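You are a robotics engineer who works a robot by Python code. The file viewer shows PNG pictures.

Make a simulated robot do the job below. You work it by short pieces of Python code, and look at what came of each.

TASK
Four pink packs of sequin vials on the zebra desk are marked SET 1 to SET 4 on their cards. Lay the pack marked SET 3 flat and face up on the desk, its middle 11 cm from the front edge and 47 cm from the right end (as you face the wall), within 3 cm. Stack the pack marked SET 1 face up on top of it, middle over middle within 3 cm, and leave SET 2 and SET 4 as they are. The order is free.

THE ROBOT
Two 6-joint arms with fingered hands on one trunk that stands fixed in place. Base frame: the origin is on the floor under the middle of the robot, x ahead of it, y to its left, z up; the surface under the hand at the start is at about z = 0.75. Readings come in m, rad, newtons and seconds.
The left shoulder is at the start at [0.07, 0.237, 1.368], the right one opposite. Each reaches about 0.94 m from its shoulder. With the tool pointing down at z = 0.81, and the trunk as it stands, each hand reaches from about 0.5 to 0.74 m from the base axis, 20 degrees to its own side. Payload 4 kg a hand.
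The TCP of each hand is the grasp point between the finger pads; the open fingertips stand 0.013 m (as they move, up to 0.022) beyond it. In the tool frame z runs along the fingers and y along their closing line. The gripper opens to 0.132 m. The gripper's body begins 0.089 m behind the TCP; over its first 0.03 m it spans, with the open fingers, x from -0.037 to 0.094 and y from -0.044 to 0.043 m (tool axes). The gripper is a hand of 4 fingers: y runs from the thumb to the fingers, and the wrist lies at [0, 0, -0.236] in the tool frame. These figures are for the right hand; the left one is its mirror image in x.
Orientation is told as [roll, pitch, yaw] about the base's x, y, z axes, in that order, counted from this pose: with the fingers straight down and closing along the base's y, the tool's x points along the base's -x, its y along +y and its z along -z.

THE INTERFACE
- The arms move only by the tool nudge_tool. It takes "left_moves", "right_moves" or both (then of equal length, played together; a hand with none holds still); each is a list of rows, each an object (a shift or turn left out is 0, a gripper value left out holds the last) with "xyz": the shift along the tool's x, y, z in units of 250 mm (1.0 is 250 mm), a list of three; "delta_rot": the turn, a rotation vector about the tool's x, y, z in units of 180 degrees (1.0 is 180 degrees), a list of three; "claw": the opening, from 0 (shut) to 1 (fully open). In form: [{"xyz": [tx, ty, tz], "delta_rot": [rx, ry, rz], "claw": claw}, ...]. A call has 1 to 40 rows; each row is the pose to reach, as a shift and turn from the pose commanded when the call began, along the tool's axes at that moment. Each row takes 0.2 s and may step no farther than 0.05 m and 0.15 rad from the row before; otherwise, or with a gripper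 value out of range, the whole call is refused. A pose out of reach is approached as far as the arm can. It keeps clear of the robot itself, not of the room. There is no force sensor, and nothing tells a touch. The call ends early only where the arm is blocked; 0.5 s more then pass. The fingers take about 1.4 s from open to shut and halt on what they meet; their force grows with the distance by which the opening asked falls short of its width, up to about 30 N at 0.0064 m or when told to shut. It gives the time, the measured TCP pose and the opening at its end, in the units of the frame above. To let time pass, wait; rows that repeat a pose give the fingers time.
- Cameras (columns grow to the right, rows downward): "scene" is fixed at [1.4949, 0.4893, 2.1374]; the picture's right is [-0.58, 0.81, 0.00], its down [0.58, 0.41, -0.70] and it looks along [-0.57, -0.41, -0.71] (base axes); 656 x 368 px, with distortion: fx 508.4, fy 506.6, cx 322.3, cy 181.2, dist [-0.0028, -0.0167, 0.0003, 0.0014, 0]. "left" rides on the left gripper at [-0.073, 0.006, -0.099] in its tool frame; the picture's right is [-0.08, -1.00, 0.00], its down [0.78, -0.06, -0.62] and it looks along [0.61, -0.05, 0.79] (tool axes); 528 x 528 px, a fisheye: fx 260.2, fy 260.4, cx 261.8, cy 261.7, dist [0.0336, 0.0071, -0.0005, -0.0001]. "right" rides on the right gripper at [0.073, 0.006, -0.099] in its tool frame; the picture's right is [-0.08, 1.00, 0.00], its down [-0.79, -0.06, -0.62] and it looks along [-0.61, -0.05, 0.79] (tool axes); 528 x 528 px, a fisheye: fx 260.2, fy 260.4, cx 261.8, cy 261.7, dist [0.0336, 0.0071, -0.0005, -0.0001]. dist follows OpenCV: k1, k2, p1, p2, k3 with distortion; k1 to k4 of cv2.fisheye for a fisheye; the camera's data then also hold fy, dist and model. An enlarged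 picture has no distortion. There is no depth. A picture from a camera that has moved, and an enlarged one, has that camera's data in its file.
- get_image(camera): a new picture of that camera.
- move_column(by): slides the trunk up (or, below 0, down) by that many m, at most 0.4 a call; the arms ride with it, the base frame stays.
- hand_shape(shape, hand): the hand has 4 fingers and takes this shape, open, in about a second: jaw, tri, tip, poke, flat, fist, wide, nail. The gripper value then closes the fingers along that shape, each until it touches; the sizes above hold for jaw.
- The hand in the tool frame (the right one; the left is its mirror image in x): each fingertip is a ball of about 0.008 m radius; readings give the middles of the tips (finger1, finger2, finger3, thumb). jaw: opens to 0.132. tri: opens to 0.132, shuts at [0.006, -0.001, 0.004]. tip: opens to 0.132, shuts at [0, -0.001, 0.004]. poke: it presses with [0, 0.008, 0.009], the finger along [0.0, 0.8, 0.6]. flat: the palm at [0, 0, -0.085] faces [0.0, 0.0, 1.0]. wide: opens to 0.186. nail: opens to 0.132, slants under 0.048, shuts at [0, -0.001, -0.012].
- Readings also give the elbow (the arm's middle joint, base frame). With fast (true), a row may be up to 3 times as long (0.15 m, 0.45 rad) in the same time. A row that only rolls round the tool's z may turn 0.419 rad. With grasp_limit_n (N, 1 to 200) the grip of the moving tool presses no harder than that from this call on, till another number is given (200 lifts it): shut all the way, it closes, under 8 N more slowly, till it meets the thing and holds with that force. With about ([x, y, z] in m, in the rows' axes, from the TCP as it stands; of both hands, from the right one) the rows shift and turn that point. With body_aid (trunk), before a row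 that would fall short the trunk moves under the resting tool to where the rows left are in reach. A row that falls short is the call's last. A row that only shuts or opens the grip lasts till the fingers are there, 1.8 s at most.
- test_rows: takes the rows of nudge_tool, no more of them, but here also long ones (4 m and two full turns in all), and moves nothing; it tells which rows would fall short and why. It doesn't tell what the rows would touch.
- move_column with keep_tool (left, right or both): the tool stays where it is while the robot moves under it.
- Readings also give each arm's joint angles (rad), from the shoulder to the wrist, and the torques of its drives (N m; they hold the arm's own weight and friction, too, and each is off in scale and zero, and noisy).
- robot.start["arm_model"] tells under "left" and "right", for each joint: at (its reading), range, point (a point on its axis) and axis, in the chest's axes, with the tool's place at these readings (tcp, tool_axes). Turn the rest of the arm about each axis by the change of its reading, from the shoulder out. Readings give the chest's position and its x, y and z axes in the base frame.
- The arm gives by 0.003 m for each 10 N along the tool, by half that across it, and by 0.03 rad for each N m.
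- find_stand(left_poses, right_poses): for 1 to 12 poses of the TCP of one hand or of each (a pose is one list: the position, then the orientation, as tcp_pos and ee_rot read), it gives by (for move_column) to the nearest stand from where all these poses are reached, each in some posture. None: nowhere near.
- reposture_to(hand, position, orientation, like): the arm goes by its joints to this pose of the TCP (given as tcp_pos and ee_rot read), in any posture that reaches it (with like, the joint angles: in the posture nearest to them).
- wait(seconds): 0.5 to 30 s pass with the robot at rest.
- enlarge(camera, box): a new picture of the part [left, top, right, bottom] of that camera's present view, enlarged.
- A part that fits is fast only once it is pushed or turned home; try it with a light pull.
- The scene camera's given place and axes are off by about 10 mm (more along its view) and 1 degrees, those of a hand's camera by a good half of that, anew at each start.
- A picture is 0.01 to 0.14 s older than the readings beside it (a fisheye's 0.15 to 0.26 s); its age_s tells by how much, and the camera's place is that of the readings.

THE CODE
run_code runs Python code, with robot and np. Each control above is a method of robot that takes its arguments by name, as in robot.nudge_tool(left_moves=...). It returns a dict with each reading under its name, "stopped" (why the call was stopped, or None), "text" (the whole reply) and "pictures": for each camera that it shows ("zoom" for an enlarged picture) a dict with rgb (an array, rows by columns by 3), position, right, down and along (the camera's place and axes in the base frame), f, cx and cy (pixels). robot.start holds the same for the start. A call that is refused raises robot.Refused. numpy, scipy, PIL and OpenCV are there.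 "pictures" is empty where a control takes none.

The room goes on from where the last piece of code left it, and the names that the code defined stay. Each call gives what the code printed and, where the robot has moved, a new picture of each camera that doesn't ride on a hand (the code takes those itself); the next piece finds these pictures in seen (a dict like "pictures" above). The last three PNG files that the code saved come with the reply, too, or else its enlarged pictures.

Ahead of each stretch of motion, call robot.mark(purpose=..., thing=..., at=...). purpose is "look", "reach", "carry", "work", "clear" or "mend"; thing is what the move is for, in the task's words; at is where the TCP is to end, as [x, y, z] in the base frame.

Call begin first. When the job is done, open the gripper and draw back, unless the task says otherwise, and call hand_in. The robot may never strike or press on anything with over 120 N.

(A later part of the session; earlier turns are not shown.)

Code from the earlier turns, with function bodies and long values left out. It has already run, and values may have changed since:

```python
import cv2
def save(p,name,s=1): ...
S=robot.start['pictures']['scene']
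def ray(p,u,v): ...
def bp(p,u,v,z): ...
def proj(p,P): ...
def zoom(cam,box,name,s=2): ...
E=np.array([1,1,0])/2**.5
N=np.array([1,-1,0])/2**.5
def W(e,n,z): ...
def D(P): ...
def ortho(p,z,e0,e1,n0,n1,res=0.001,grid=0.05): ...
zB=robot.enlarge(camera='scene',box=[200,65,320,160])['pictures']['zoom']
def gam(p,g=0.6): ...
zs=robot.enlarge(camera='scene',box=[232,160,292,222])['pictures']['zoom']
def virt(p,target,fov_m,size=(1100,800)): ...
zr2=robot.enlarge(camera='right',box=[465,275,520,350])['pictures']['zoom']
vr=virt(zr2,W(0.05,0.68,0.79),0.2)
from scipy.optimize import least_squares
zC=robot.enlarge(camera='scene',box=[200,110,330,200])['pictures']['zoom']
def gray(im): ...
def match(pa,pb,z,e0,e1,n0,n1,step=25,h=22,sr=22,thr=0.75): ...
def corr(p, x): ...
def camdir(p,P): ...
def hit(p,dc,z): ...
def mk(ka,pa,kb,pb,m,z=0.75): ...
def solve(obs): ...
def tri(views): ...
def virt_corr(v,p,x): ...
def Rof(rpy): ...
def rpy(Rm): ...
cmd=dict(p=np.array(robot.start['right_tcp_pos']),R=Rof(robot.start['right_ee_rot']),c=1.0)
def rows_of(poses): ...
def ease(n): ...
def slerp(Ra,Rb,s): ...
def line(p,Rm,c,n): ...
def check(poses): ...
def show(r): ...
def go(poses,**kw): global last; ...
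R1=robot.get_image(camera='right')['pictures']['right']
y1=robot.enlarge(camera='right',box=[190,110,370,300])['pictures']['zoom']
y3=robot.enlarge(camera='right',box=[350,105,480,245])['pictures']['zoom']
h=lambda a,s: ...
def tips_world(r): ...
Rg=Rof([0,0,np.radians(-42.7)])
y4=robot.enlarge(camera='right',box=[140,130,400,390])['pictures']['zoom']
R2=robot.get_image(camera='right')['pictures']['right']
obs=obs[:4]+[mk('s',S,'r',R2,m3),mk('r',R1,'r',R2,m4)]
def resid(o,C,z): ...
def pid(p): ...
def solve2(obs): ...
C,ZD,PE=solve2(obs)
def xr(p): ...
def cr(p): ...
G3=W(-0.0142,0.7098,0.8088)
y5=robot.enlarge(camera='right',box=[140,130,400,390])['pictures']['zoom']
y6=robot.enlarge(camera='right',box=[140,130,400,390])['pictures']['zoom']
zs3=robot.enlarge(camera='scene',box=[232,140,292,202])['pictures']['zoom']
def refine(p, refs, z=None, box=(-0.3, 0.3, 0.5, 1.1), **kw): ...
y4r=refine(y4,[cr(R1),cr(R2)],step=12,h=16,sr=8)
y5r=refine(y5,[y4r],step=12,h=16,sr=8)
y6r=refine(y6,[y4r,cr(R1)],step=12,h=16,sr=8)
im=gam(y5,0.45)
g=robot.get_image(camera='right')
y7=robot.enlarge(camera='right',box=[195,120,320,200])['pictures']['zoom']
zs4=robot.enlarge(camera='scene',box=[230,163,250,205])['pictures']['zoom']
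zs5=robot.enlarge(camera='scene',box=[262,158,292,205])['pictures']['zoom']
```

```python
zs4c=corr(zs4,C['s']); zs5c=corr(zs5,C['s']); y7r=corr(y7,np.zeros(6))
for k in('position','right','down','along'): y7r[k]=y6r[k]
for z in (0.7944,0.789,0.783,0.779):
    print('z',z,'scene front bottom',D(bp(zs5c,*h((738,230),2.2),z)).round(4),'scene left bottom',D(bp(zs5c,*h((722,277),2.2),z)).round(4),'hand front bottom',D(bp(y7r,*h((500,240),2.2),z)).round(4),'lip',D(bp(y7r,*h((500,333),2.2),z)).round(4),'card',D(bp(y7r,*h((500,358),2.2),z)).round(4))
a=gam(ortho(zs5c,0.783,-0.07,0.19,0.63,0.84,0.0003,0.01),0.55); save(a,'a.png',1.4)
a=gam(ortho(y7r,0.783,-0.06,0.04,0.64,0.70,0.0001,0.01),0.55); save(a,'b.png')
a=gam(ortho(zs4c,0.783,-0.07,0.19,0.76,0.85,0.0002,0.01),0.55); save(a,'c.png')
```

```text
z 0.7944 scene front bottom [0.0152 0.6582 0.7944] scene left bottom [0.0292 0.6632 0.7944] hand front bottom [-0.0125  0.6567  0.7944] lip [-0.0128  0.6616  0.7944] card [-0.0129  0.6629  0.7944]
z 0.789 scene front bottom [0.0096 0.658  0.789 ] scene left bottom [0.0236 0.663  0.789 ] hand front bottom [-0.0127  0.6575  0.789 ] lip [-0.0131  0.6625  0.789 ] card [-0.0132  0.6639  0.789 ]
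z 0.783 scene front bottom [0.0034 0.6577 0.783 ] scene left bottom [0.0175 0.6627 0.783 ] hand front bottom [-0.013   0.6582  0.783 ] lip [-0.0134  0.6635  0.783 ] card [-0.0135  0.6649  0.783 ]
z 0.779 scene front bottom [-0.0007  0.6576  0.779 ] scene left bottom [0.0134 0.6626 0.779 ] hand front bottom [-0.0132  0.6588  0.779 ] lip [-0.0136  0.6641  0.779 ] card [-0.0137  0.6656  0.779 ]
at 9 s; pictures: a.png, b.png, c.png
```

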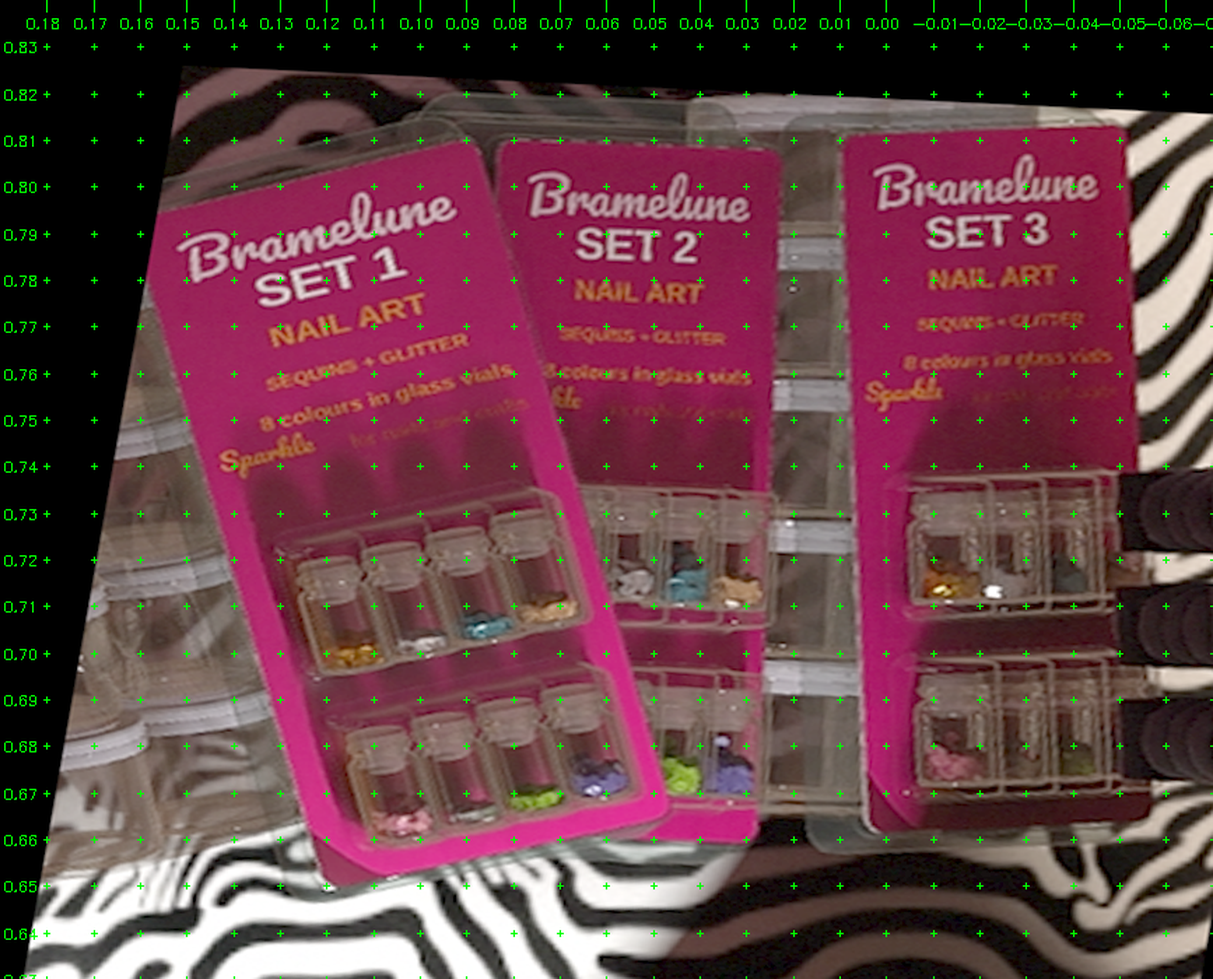

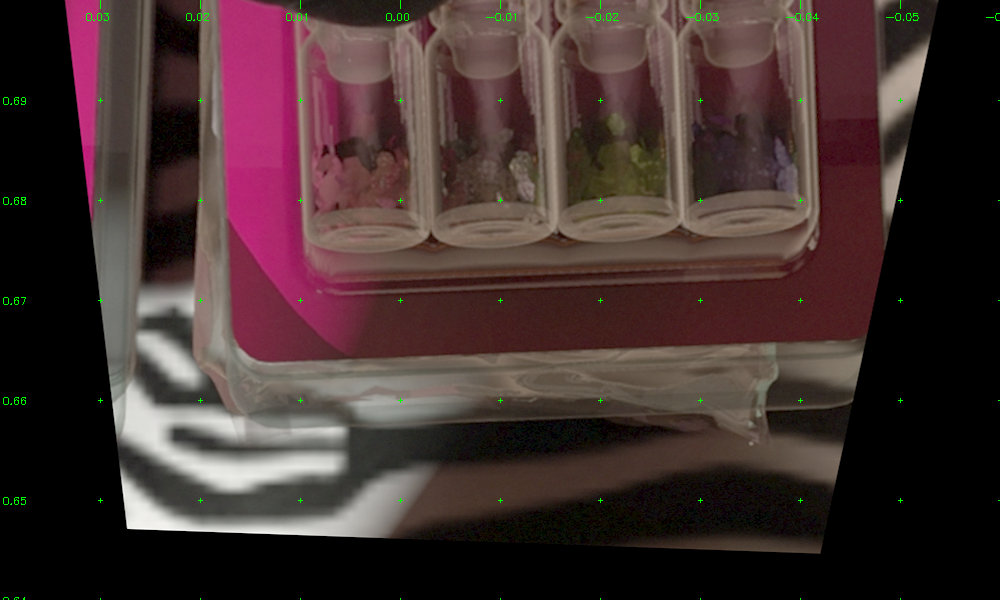

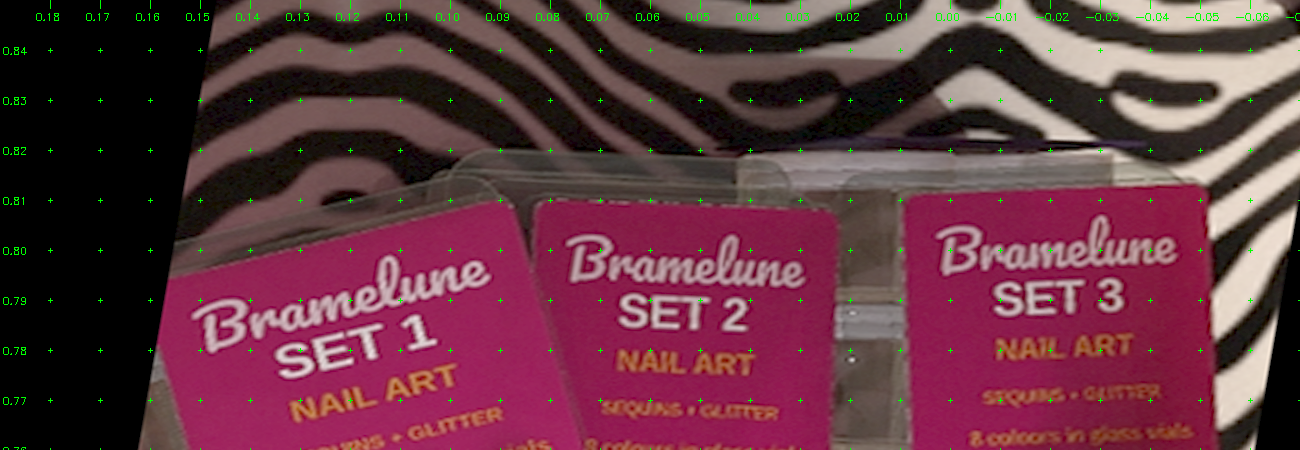

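```python
Rg2=Rof([0,0,np.radians(47.3)])
ss=ease(8)
poses=[(cmd['p'].copy(),slerp(cmd['R'],Rg2,s),float(np.clip(0.1+0.9*(i+1)/7,0,1))) for i,s in enumerate(ss)]
t=robot.test_rows(right_moves=rows_of(poses+[(W(-0.014,0.703,0.806),Rg2,0.6),(W(-0.232,0.604,0.775),Rg2,0.6),(W(0.11,0.70,0.86),Rg2,0.6)]))['text']; print(t)
if 'every row' in t:
    robot.mark(purpose='mend',thing='the pack marked SET 3',at=W(-0.0144,0.703,0.807).tolist())
    r=go(poses)
    r=robot.hand_shape(shape='tri',hand='right'); last=r; show(r)
    R3=robot.get_image(camera='right')['pictures']['right']; save(gam(R3,0.7),'a.png',1.8)
    y8=robot.enlarge(camera='right',box=[120,110,400,390])['pictures']['zoom']; save(gam(y8,0.6),'b.png',2)
```

```text
every row is in reach
right fingertips at the last pose, as now bent (base frame): [[0.548, -0.425, 0.855], [0.563, -0.408, 0.855], [0.581, -0.393, 0.854], [0.58, -0.424, 0.856]]
rows 8 max step 0.0 max turn 0.301
stopped None clock 11.4
tcp [-0.0133  0.7097  0.8431] cmd [-0.0142  0.7098  0.8438] rot [0.004, 0.0, 0.828] cmd [0.    0.    0.826] gap 0.1172
tips [[0.0222, 0.0717, 0.0059], [0.0003, 0.0713, 0.0057], [-0.0231, 0.0705, 0.0063], [-0.0009, -0.0703, 0.0054]]
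joints [0.192, 0.648, 0.0, 1.374, -2.506, 1.607, 0.623] tq [11.04, 10.79, 2.05, 5.88, -0.18, -0.43, 0.23] chest [-0.0, 0.0, 1.367]
stopped None clock 12.4
tcp [-0.0133  0.7095  0.843 ] cmd [-0.0142  0.7098  0.8438] rot [0.004, 0.0, 0.825] cmd [0.    0.    0.826] gap 0.1317
tips [[0.0228, 0.074, 0.0056], [-0.001, 0.074, 0.0055], [-0.023, 0.1014, -0.0111], [0.0, -0.0766, 0.003]]
joints [0.192, 0.648, 0.0, 1.374, -2.506, 1.607, 0.627] tq [10.84, 11.47, 2.07, 6.02, -0.15, -0.43, 0.22] chest [-0.0, 0.0, 1.367]
at 12 s; pictures: scene, a.png, b.png
```

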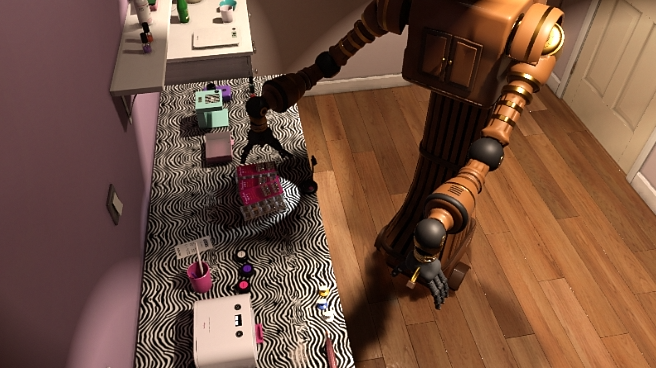

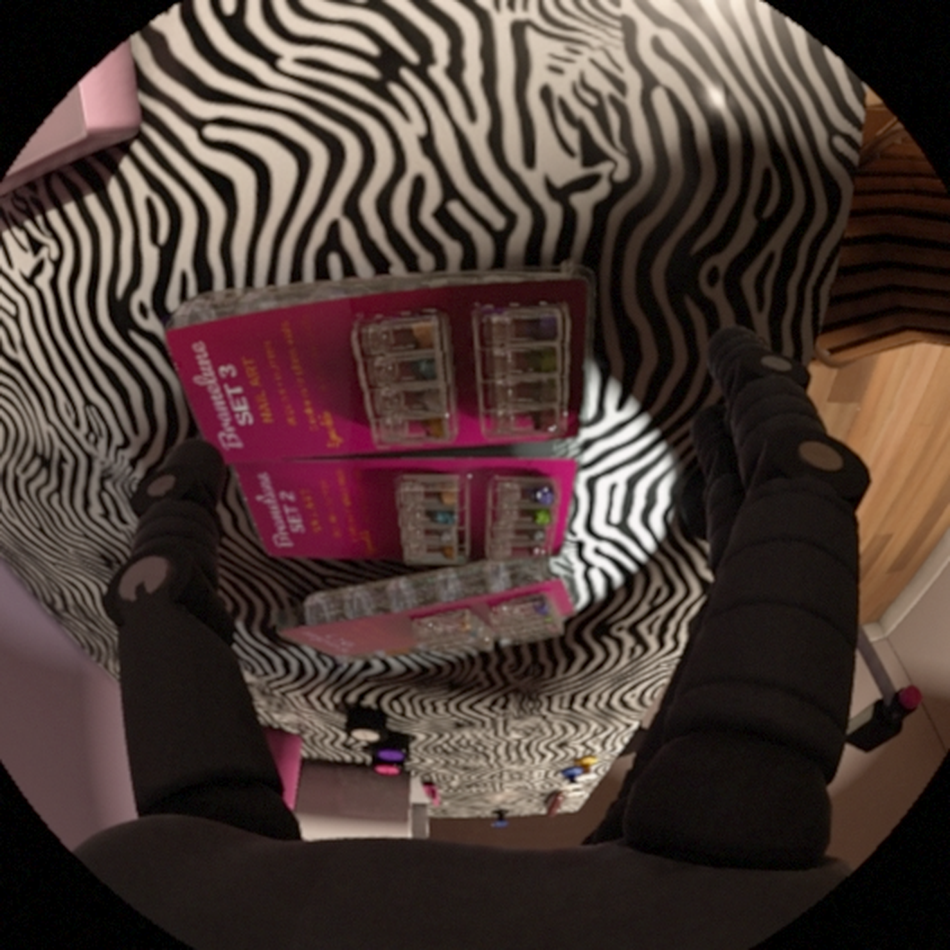

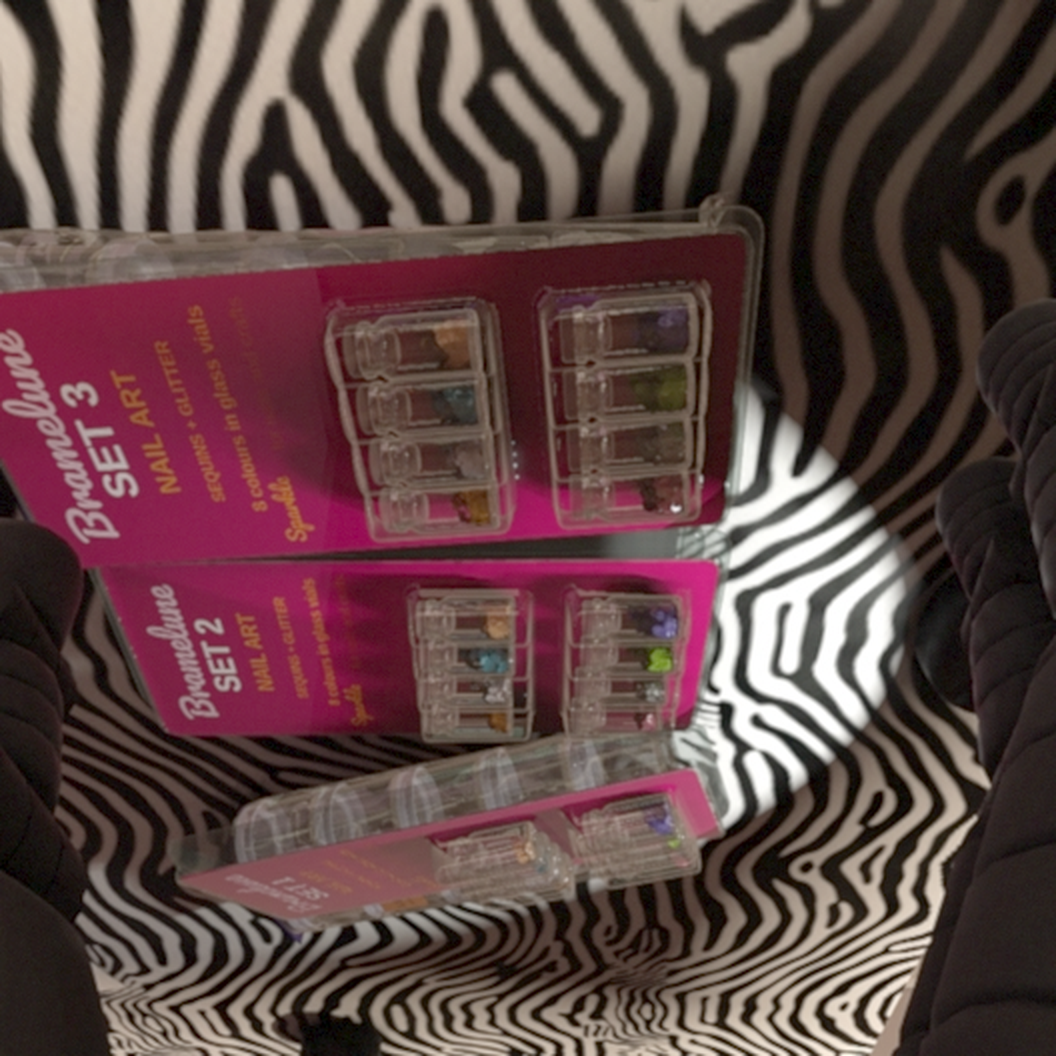

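```python
m5=match(zC,R3,0.75,-0.4,0.2,0.48,1.1,step=18); m6=match(R1,R3,0.75,-0.35,0.2,0.48,1.1,step=18); print(len(m5),len(m6))
obs=obs[:6]+[mk('s',S,'r',R3,m5),mk('r',R1,'r',R3,m6)]
C,ZD,PE=solve2(obs)
y9=robot.enlarge(camera='right',box=[190,140,340,260])['pictures']['zoom']; save(gam(y9,0.55),'a.png',2.2)
y10=robot.enlarge(camera='right',box=[80,140,230,270])['pictures']['zoom']; save(gam(y10,0.55),'b.png',2.2)
y11=robot.enlarge(camera='right',box=[140,280,340,390])['pictures']['zoom']; save(gam(y11,0.6),'c.png',2.4)
```

```text
96 189
cost 147.8 z 0.7494 +- 0.0014
[[-6.2  5.6  5.7  0.6 -1.5  8.1]
 [ 5.6  0.3  5.1  3.4  5.1  3.8]
 [ 2.7 -2.6 -0.5  6.6 -8.7 -0.8]
 [-0.2  0.1  0.3 -0.1 -0.9 -1.5]
 [ 0.   0.5  0.1  0.4  1.1  2. ]
 [ 1.3  0.4 -0.1 -1.   1.9  1. ]
 [-0.3 -0.6  0.   0.3 -1.5 -0.8]]
at 12 s; pictures: a.png, b.png, c.png
```

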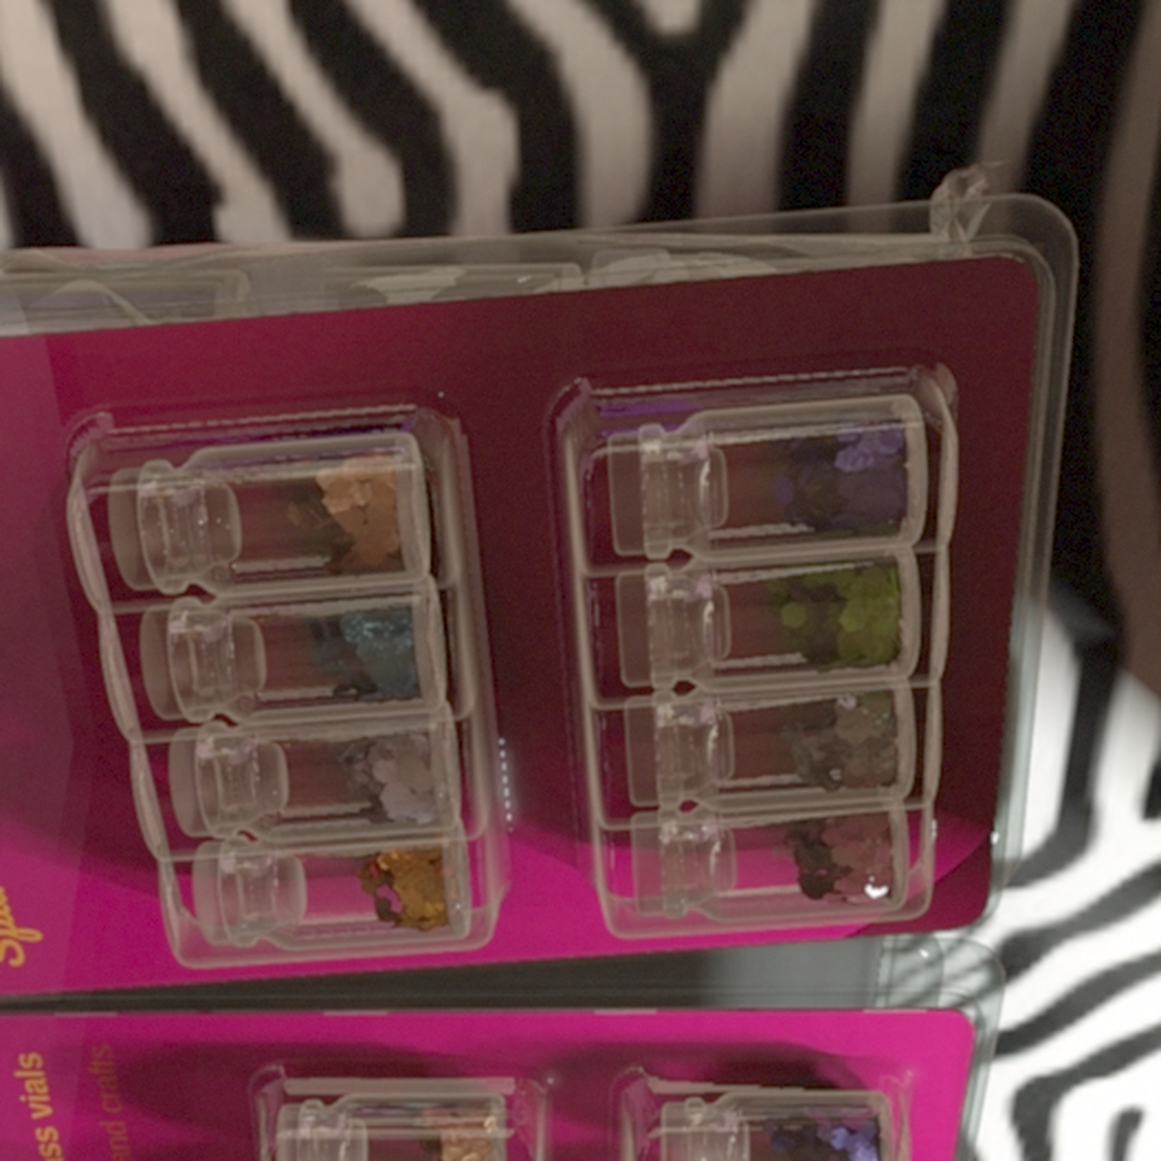

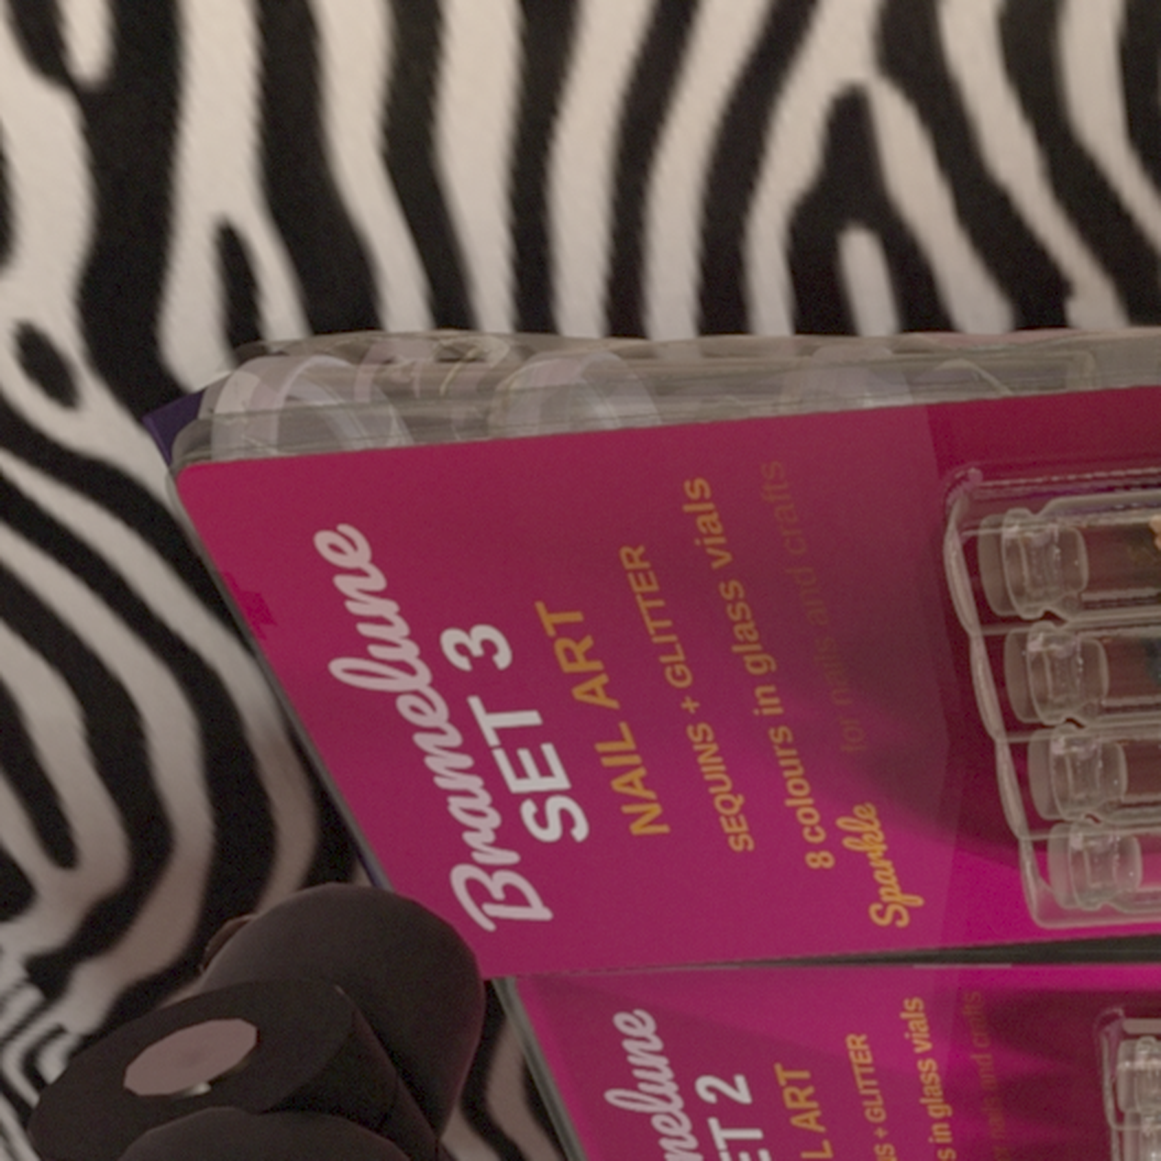

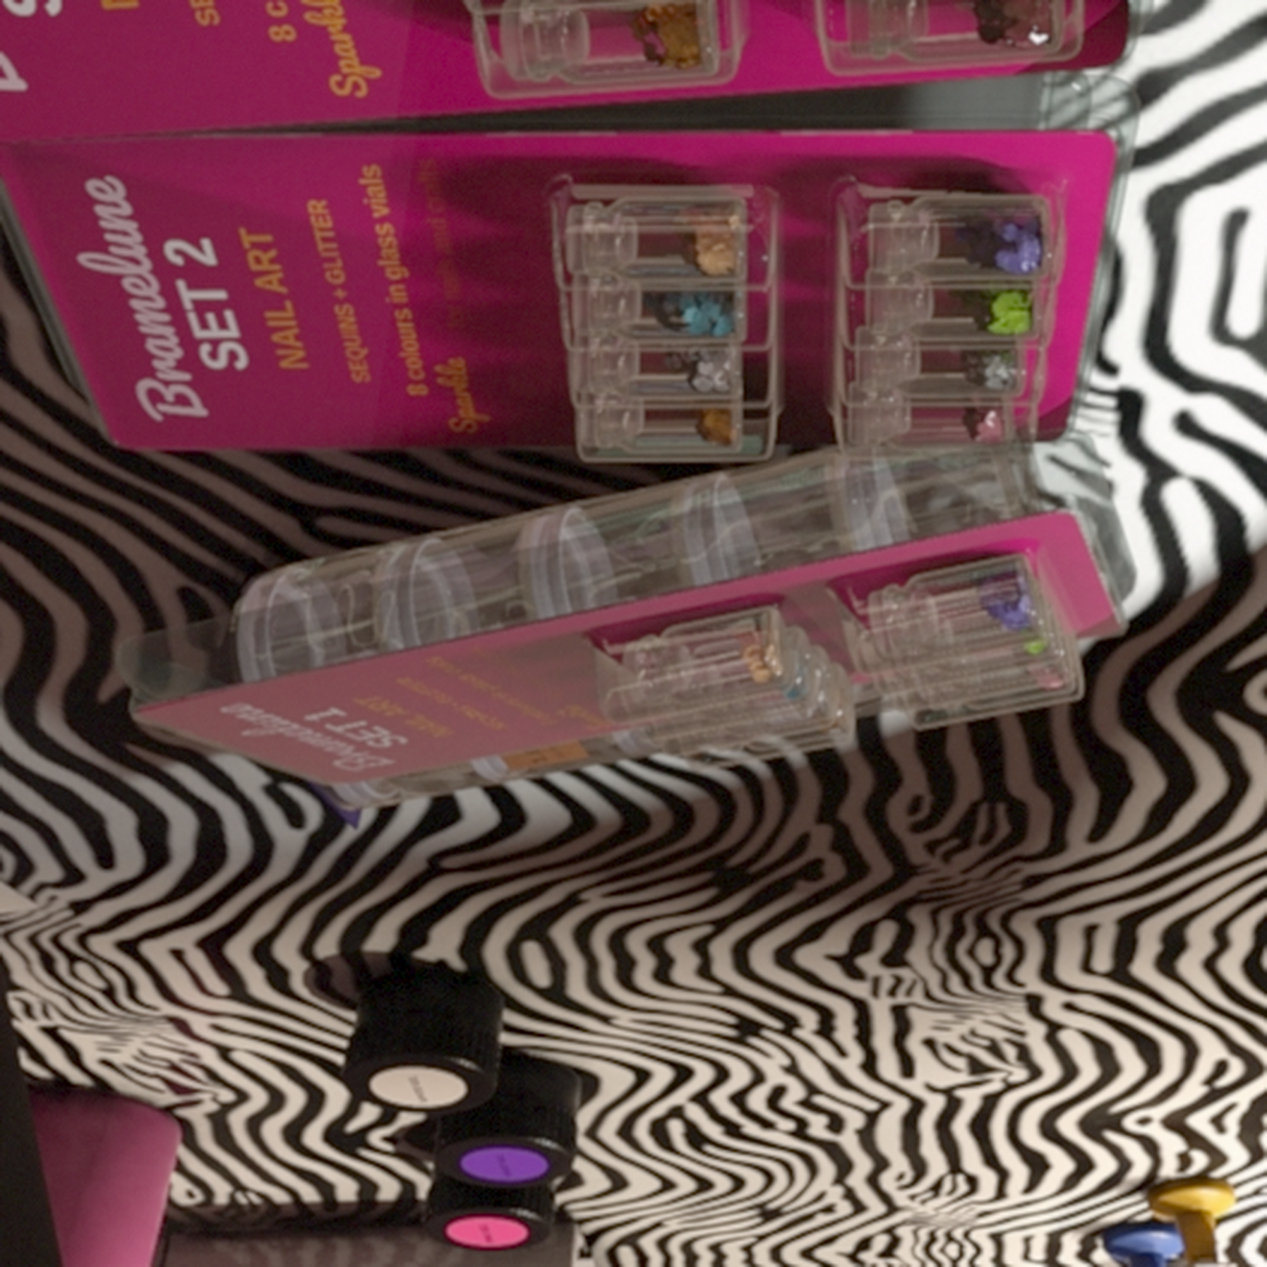

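```python
zsc=corr(zs,C['s']); vrc=virt_corr(vr,zr2,xr(zr2)); y1c=cr(y1); y3c=cr(y3); y4c=cr(y4)
y6r=refine(y6,[cr(R2),cr(R1)],step=14,h=16,sr=8); y7r=dict(y7)
for k in('position','right','down','along'): y7r[k]=y6r[k]
y9c=cr(y9); y10c=cr(y10); y11c=cr(y11); y8c=cr(y8)
for n,vs in [('s3 rf',[(y6r,h((222,88),2)),(y9c,h((1039,252),2.2))]),
             ('s3 lf',[(y7r,h((963,319),2.2)),(y9c,h((988,928),2.2))]),
             ('s3 rb',[(y6r,h((372,735),2)),(y10c,h((168,465),2.2))]),
             ('cusp f12 back',[(y7r,h((357,987),2.2)),(y9c,h((583,573),2.2))]),
             ('cusp f23 back',[(y7r,h((523,974),2.2)),(y9c,h((592,707),2.2))]),
             ('s1 rf',[(zsc,h((1012,275),2.4)),(y3c,h((246,483),2)),(y11c,h((1073,511),2.4))]),
             ('s1 lf',[(zsc,h((1098,472),2.4)),(y3c,h((642,305),2)),(y11c,h((1121,632),2.4))]),
             ('s1 rb',[(zsc,h((457,461),2.4)),(y11c,h((127,713),2.4))]),
             ('s1 lb',[(zsc,h((538,665),2.4)),(y11c,h((333,788),2.4))]),
             ('s2 rf',[(zsc,h((1021,226),2.4)),(y1c,h((718,131),2)),(y11c,h((1117,132),2.4))]),
             ('s2 lb',[(zsc,h((457,446),2.4)),(y11c,h((116,450),2.4))]),
             ]:
    X,e=tri(vs); print(n,D(X).round(4),e)
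# plane sweep on the printed text of SET 3
best=[]
for z in np.arange(0.789,0.798,0.0005):
    a=ortho(y6r,z,-0.038,0.008,0.745,0.805,0.00025,0)[...,1].astype(float); b=ortho(y10c,z,-0.038,0.008,0.745,0.805,0.00025,0)[...,1].astype(float)
    a=a[:140];b=b[:140]
    a-=cv2.GaussianBlur(a,(0,0),8); b-=cv2.GaussianBlur(b,(0,0),8); best.append((round(z,4),round(np.corrcoef(a.ravel(),b.ravel())[0,1],2)))
print(best)
save(gam(ortho(y9c,0.8,-0.06,0.03,0.65,0.75,0.0001,0.01),0.55),'a.png')
```

```text
504 matches, cost 114.5 x [ 0.7 -1.2 -0.7  0.9  0.1  0.3] cam [-0.0049  0.6401  0.9375] shift [ 0.7 -1.4 -0.2]
s3 rf [-0.0446  0.667   0.7926] [0.0, 0.0]
s3 lf [0.0155 0.6643 0.7932] [0.1, 0.1]
s3 rb [-0.0394  0.813   0.7938] [0.1, 0.1]
cusp f12 back [-0.0243  0.7017  0.8006] [0.0, 0.0]
cusp f23 back [-0.0129  0.7012  0.8008] [0.1, 0.1]
s1 rf [0.0758 0.6682 0.8109] [1.1, 0.8, 0.4]
s1 lf [0.1309 0.6529 0.7926] [0.3, 0.5, 0.2]
s1 rb [0.117  0.8105 0.8111] [0.3, 0.3]
s1 lb [0.1724 0.7958 0.7931] [0.2, 0.2]
s2 rf [0.0317 0.662  0.7845] [0.2, 0.1, 0.1]
s2 lb [0.0863 0.8119 0.7849] [0.1, 0.1]
[(np.float64(0.789), np.float64(-0.06)), (np.float64(0.7895), np.float64(-0.09)), (np.float64(0.79), np.float64(-0.08)), (np.float64(0.7905), np.float64(0.0)), (np.float64(0.791), np.float64(0.17)), (np.float64(0.7915), np.float64(0.41)), (np.float64(0.792), np.float64(0.66)), (np.float64(0.7925), np.float64(0.84)), (np.float64(0.793), np.float64(0.85)), (np.float64(0.7935), np.float64(0.68)), (np.float64(0.794), np.float64(0.41)), (np.float64(0.7945), np.float64(0.14)), (np.float64(0.795), np.float64(-0.03)), (np.float64(0.7955), np.float64(-0.11)), (np.float64(0.796), np.float64(-0.1)), (np.float64(0.7965), np.float64(-0.06)), (np.float64(0.797), np.float64(-0.03)), (np.float64(0.7975), np.float64(-0.03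)), (np.float64(0.798), np.float64(-0.06))]
at 12 s; pictures: a.png
```

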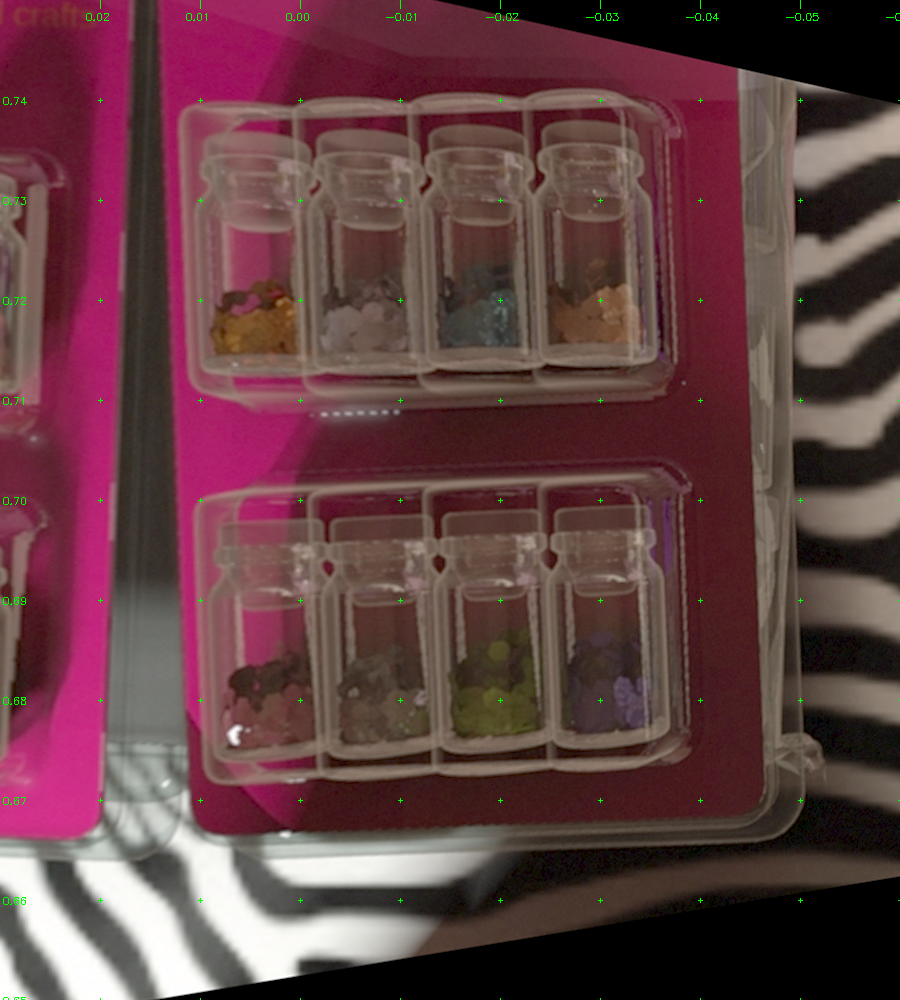

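```python
G3=W(-0.0073,0.7052,0.8054)
p0=cmd['p'].copy(); poses=[]
for i,s in enumerate(ease(7)):
    k=min(1,(i+1)/4)
    poses.append((np.r_[(p0+(G3-p0)*k)[:2],p0[2]+(G3[2]-p0[2])*s],Rg2,1+(0.61-1)*k))
r=go(poses)
print(D(tips_world(last)).round(4))
y12=robot.enlarge(camera='right',box=[140,130,400,390])['pictures']['zoom']; save(gam(y12,0.55),'a.png',2)
y12r=refine(y12,[cr(R3),y8c],step=12,h=16,sr=8)
print('R3 cam',D(cr(R3)['position']).round(4))
zs6=robot.enlarge(camera='scene',box=[236,152,286,198])['pictures']['zoom']; save(gam(zs6,0.55),'b.png',2.2)
```

```text
rows 7 max step 0.0088 max turn 0.0
stopped None clock 14.3
tcp [-0.0083  0.7055  0.8055] cmd [-0.0073  0.7052  0.8054] rot [-0.005, -0.001, 0.828] cmd [0.    0.    0.826] gap 0.0801
tips [[0.0233, 0.047, 0.0049], [0.0, 0.0473, 0.0053], [-0.0231, 0.0999, -0.0098], [-0.0004, -0.0534, 0.0042]]
joints [0.197, 0.586, 0.0, 1.295, -2.571, 1.531, 0.593] tq [8.96, 9.31, 1.92, 5.16, 0.04, -0.17, 0.24] chest [-0.0001, 0.0, 1.3671]
[[-0.0335  0.6595  0.8003]
 [-0.0103  0.6583  0.8   ]
 [ 0.0105  0.6046  0.8148]
 [-0.0056  0.7588  0.8016]]
343 matches, cost 271.8 x [ 1.2  0.7 -0.2  1.5  3.   4. ] cam [-0.0769  0.6981  0.9006] shift [ 0.5 -1.2  0.6]
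R3 cam [-0.0822  0.7032  0.9368]
at 14 s; pictures: scene, a.png, b.png
```

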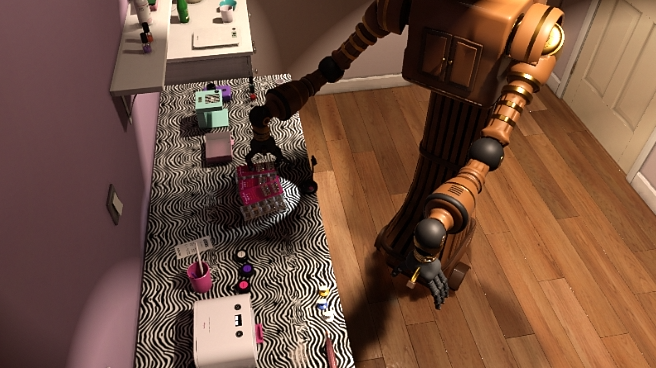

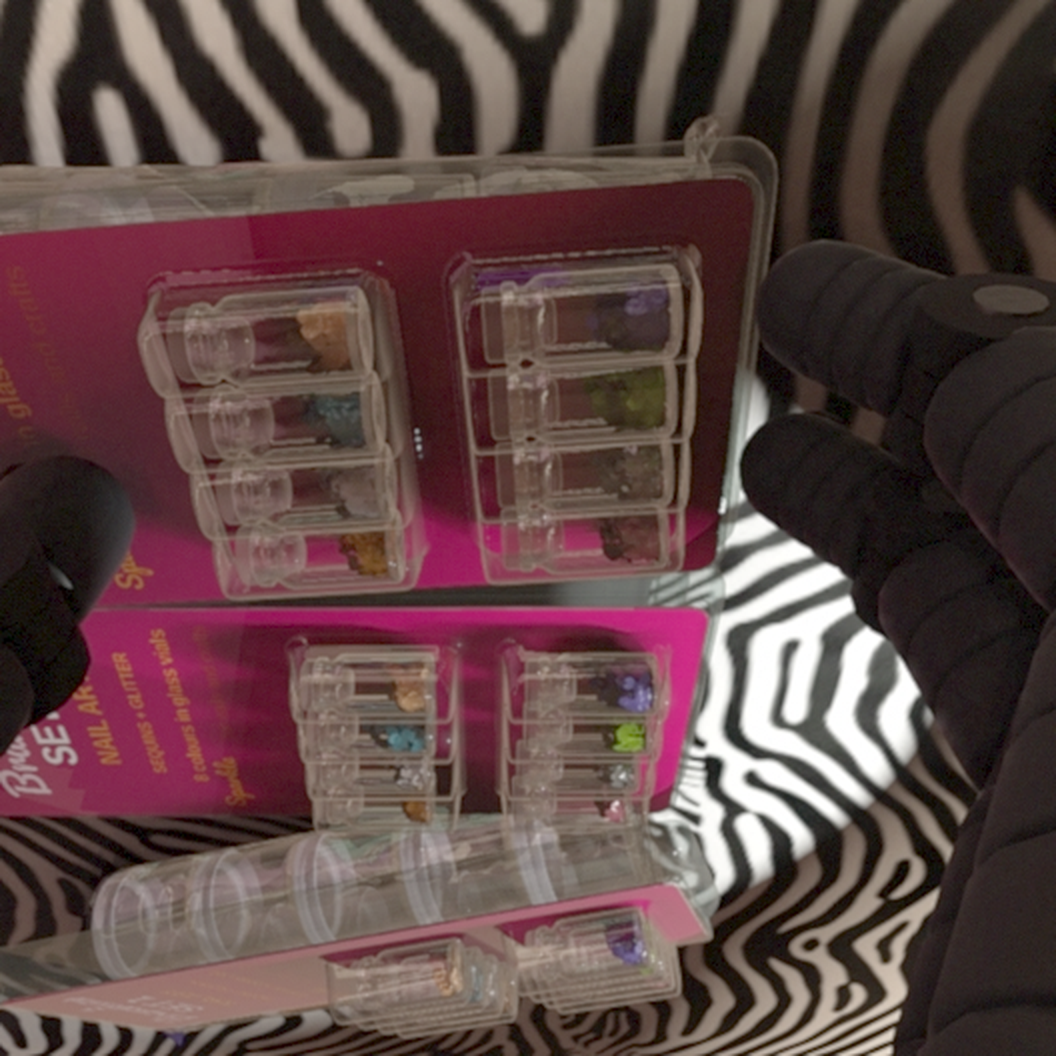

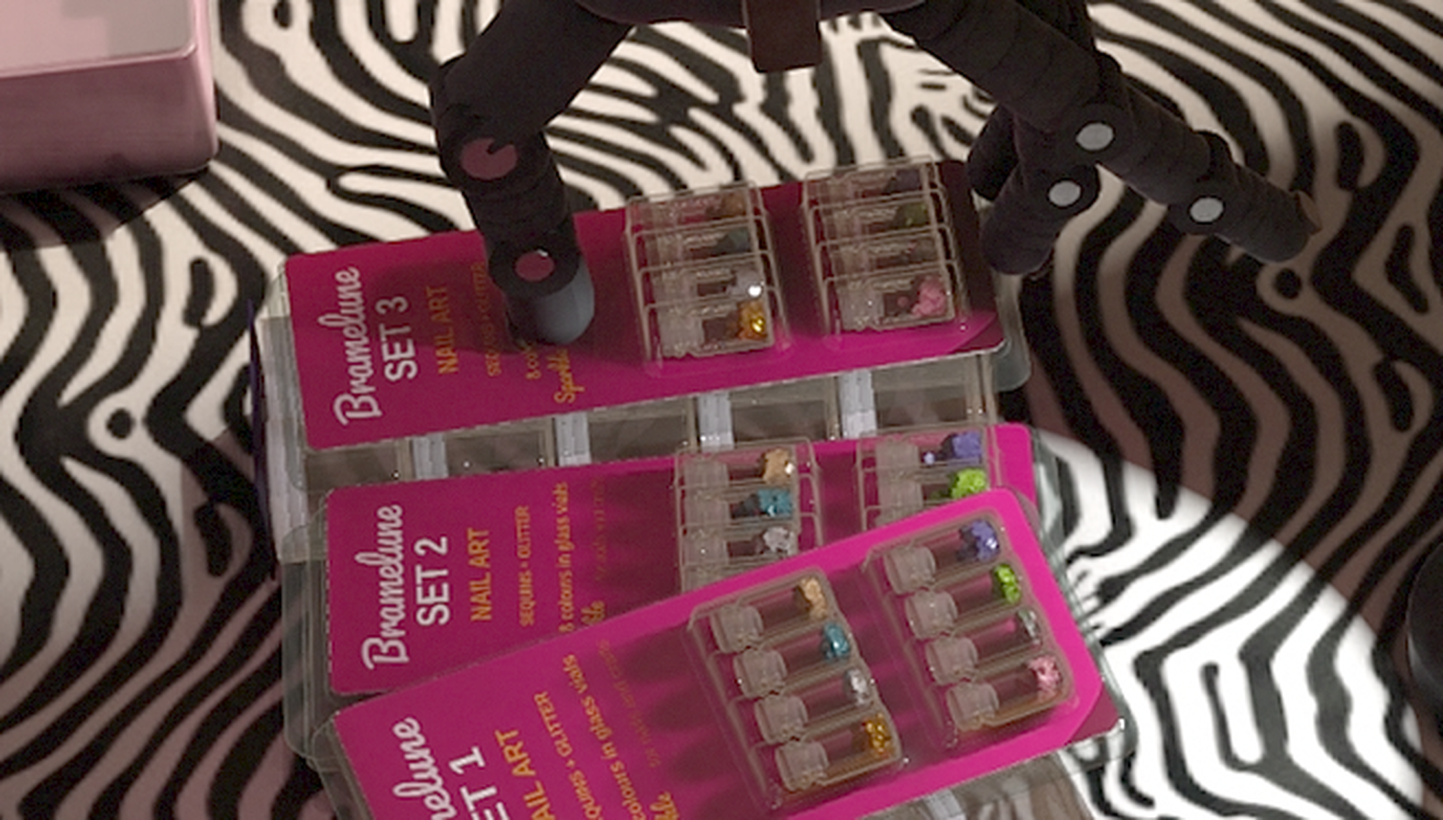

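```python
G3=W(-0.0073,0.7052,0.8064)
r=go([(G3,Rg2,0.54),(G3,Rg2,0.0)],grasp_limit_n=15)
print(D(tips_world(last)).round(4))
y13=robot.enlarge(camera='right',box=[140,130,400,390])['pictures']['zoom']; save(gam(y13,0.55),'a.png',2)
y13r=refine(y13,[y12r],step=12,h=16,sr=8)
zs7=robot.enlarge(camera='scene',box=[236,152,286,198])['pictures']['zoom']; save(gam(zs7,0.55),'b.png',2.2)
```

```text
rows 2 max step 0.001 max turn 0.0
stopped None clock 15.6
tcp [-0.0059  0.7046  0.8068] cmd [-0.0073  0.7052  0.8064] rot [0.0, 0.002, 0.826] cmd [0.    0.    0.826] gap 0.0647
tips [[0.0235, 0.0394, 0.0046], [0.0004, 0.0401, 0.0054], [-0.0227, 0.0871, -0.0012], [-0.0001, -0.0426, 0.0042]]
joints [0.199, 0.586, 0.0, 1.295, -2.567, 1.538, 0.593] tq [9.61, 9.6, 2.18, 4.61, -0.12, -0.46, 0.11] chest [-0.0005, 0.0004, 1.3671]
[[-0.031   0.6661  0.8022]
 [-0.008   0.6645  0.8014]
 [ 0.0132  0.6166  0.808 ]
 [-0.0041  0.7471  0.8026]]
422 matches, cost 71.1 x [-0.3  0.7 -0.2 -0.8  0.6  1.9] cam [-0.076   0.6977  0.9015] shift [0.4 0.3 0.7]
at 16 s; pictures: scene, a.png, b.png
```

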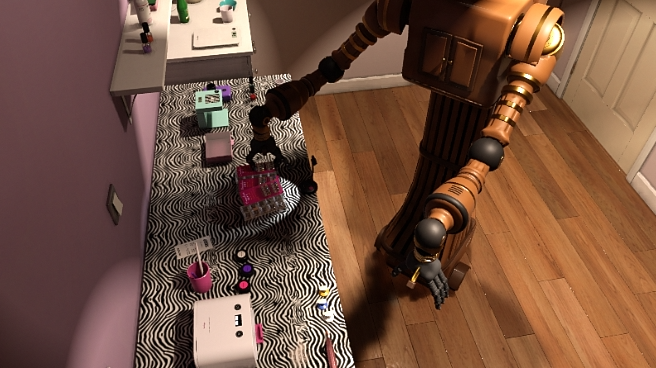

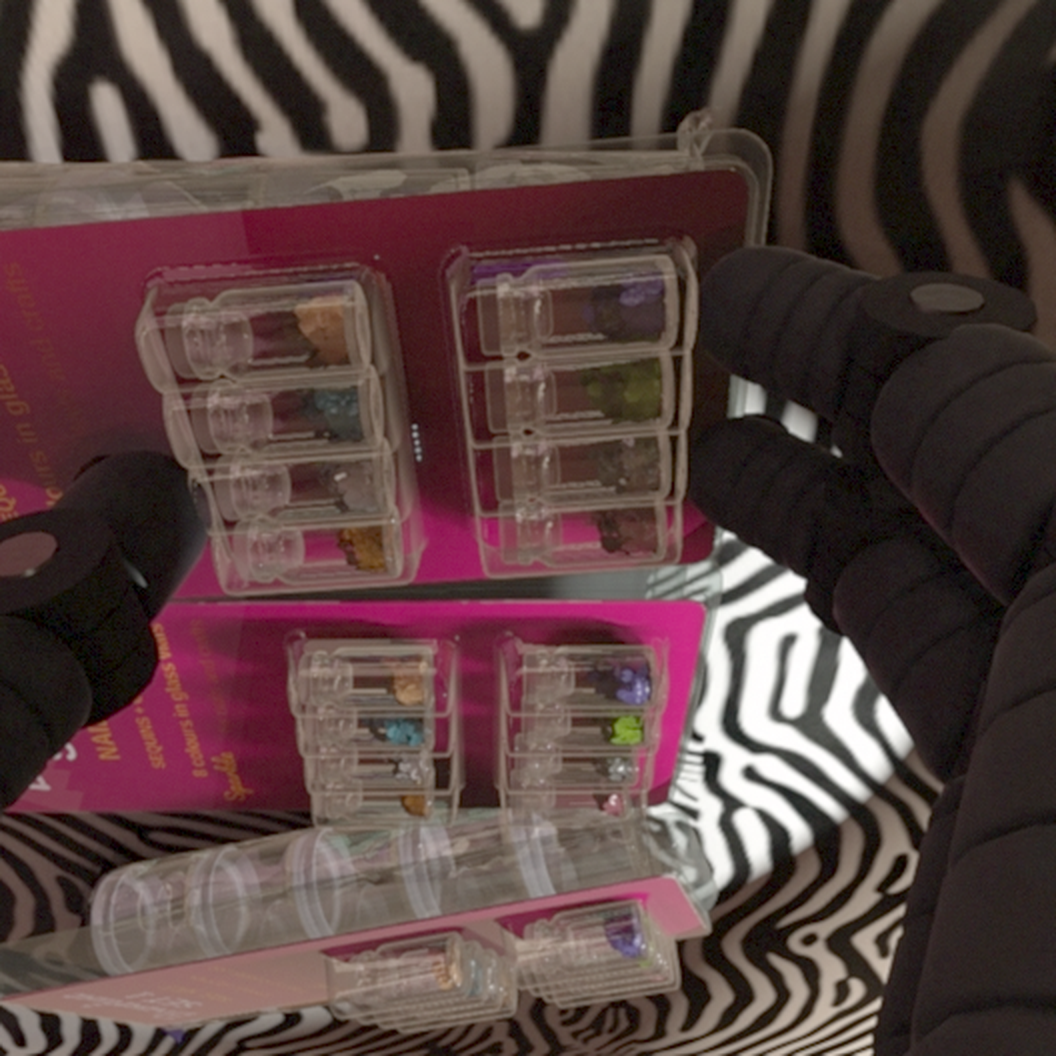

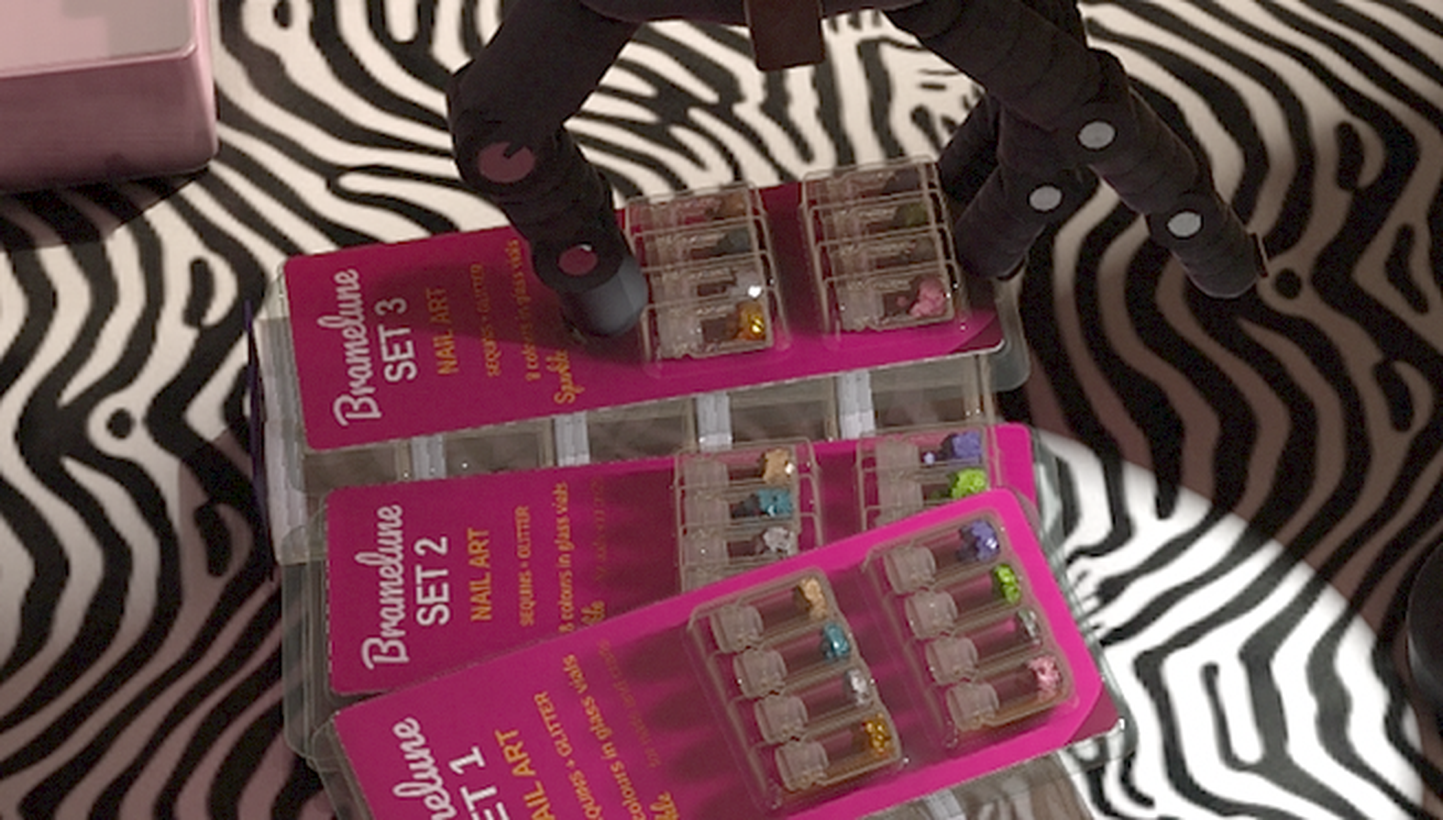

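```python
robot.mark(purpose='carry',thing='the pack marked SET 3',at=W(-0.227,0.606,0.775).tolist())
r=go([(G3+[0,0,dz],Rg2,0.0) for dz in (0.003,0.008,0.015,0.022,0.027)])
y14=robot.enlarge(camera='right',box=[140,130,400,390])['pictures']['zoom']; save(gam(y14,0.55),'a.png',2)
zs8=robot.enlarge(camera='scene',box=[236,147,286,193])['pictures']['zoom']; save(gam(zs8,0.55),'b.png',2.2)
```

```text
rows 5 max step 0.007 max turn 0.0
stopped None clock 16.9
tcp [-0.0084  0.7048  0.8313] cmd [-0.0073  0.7052  0.8334] rot [0.002, 0.002, 0.826] cmd [0.    0.    0.826] gap 0.0635
tips [[0.0231, 0.0377, 0.0045], [0.0004, 0.0401, 0.0054], [-0.0234, 0.0805, 0.0028], [0.0, -0.0418, 0.0044]]
joints [0.192, 0.621, 0.0, 1.363, -2.532, 1.595, 0.625] tq [11.43, 10.9, 2.13, 6.07, -0.14, -0.38, 0.18] chest [-0.0001, 0.0, 1.367]
at 17 s; pictures: scene, a.png, b.png
```

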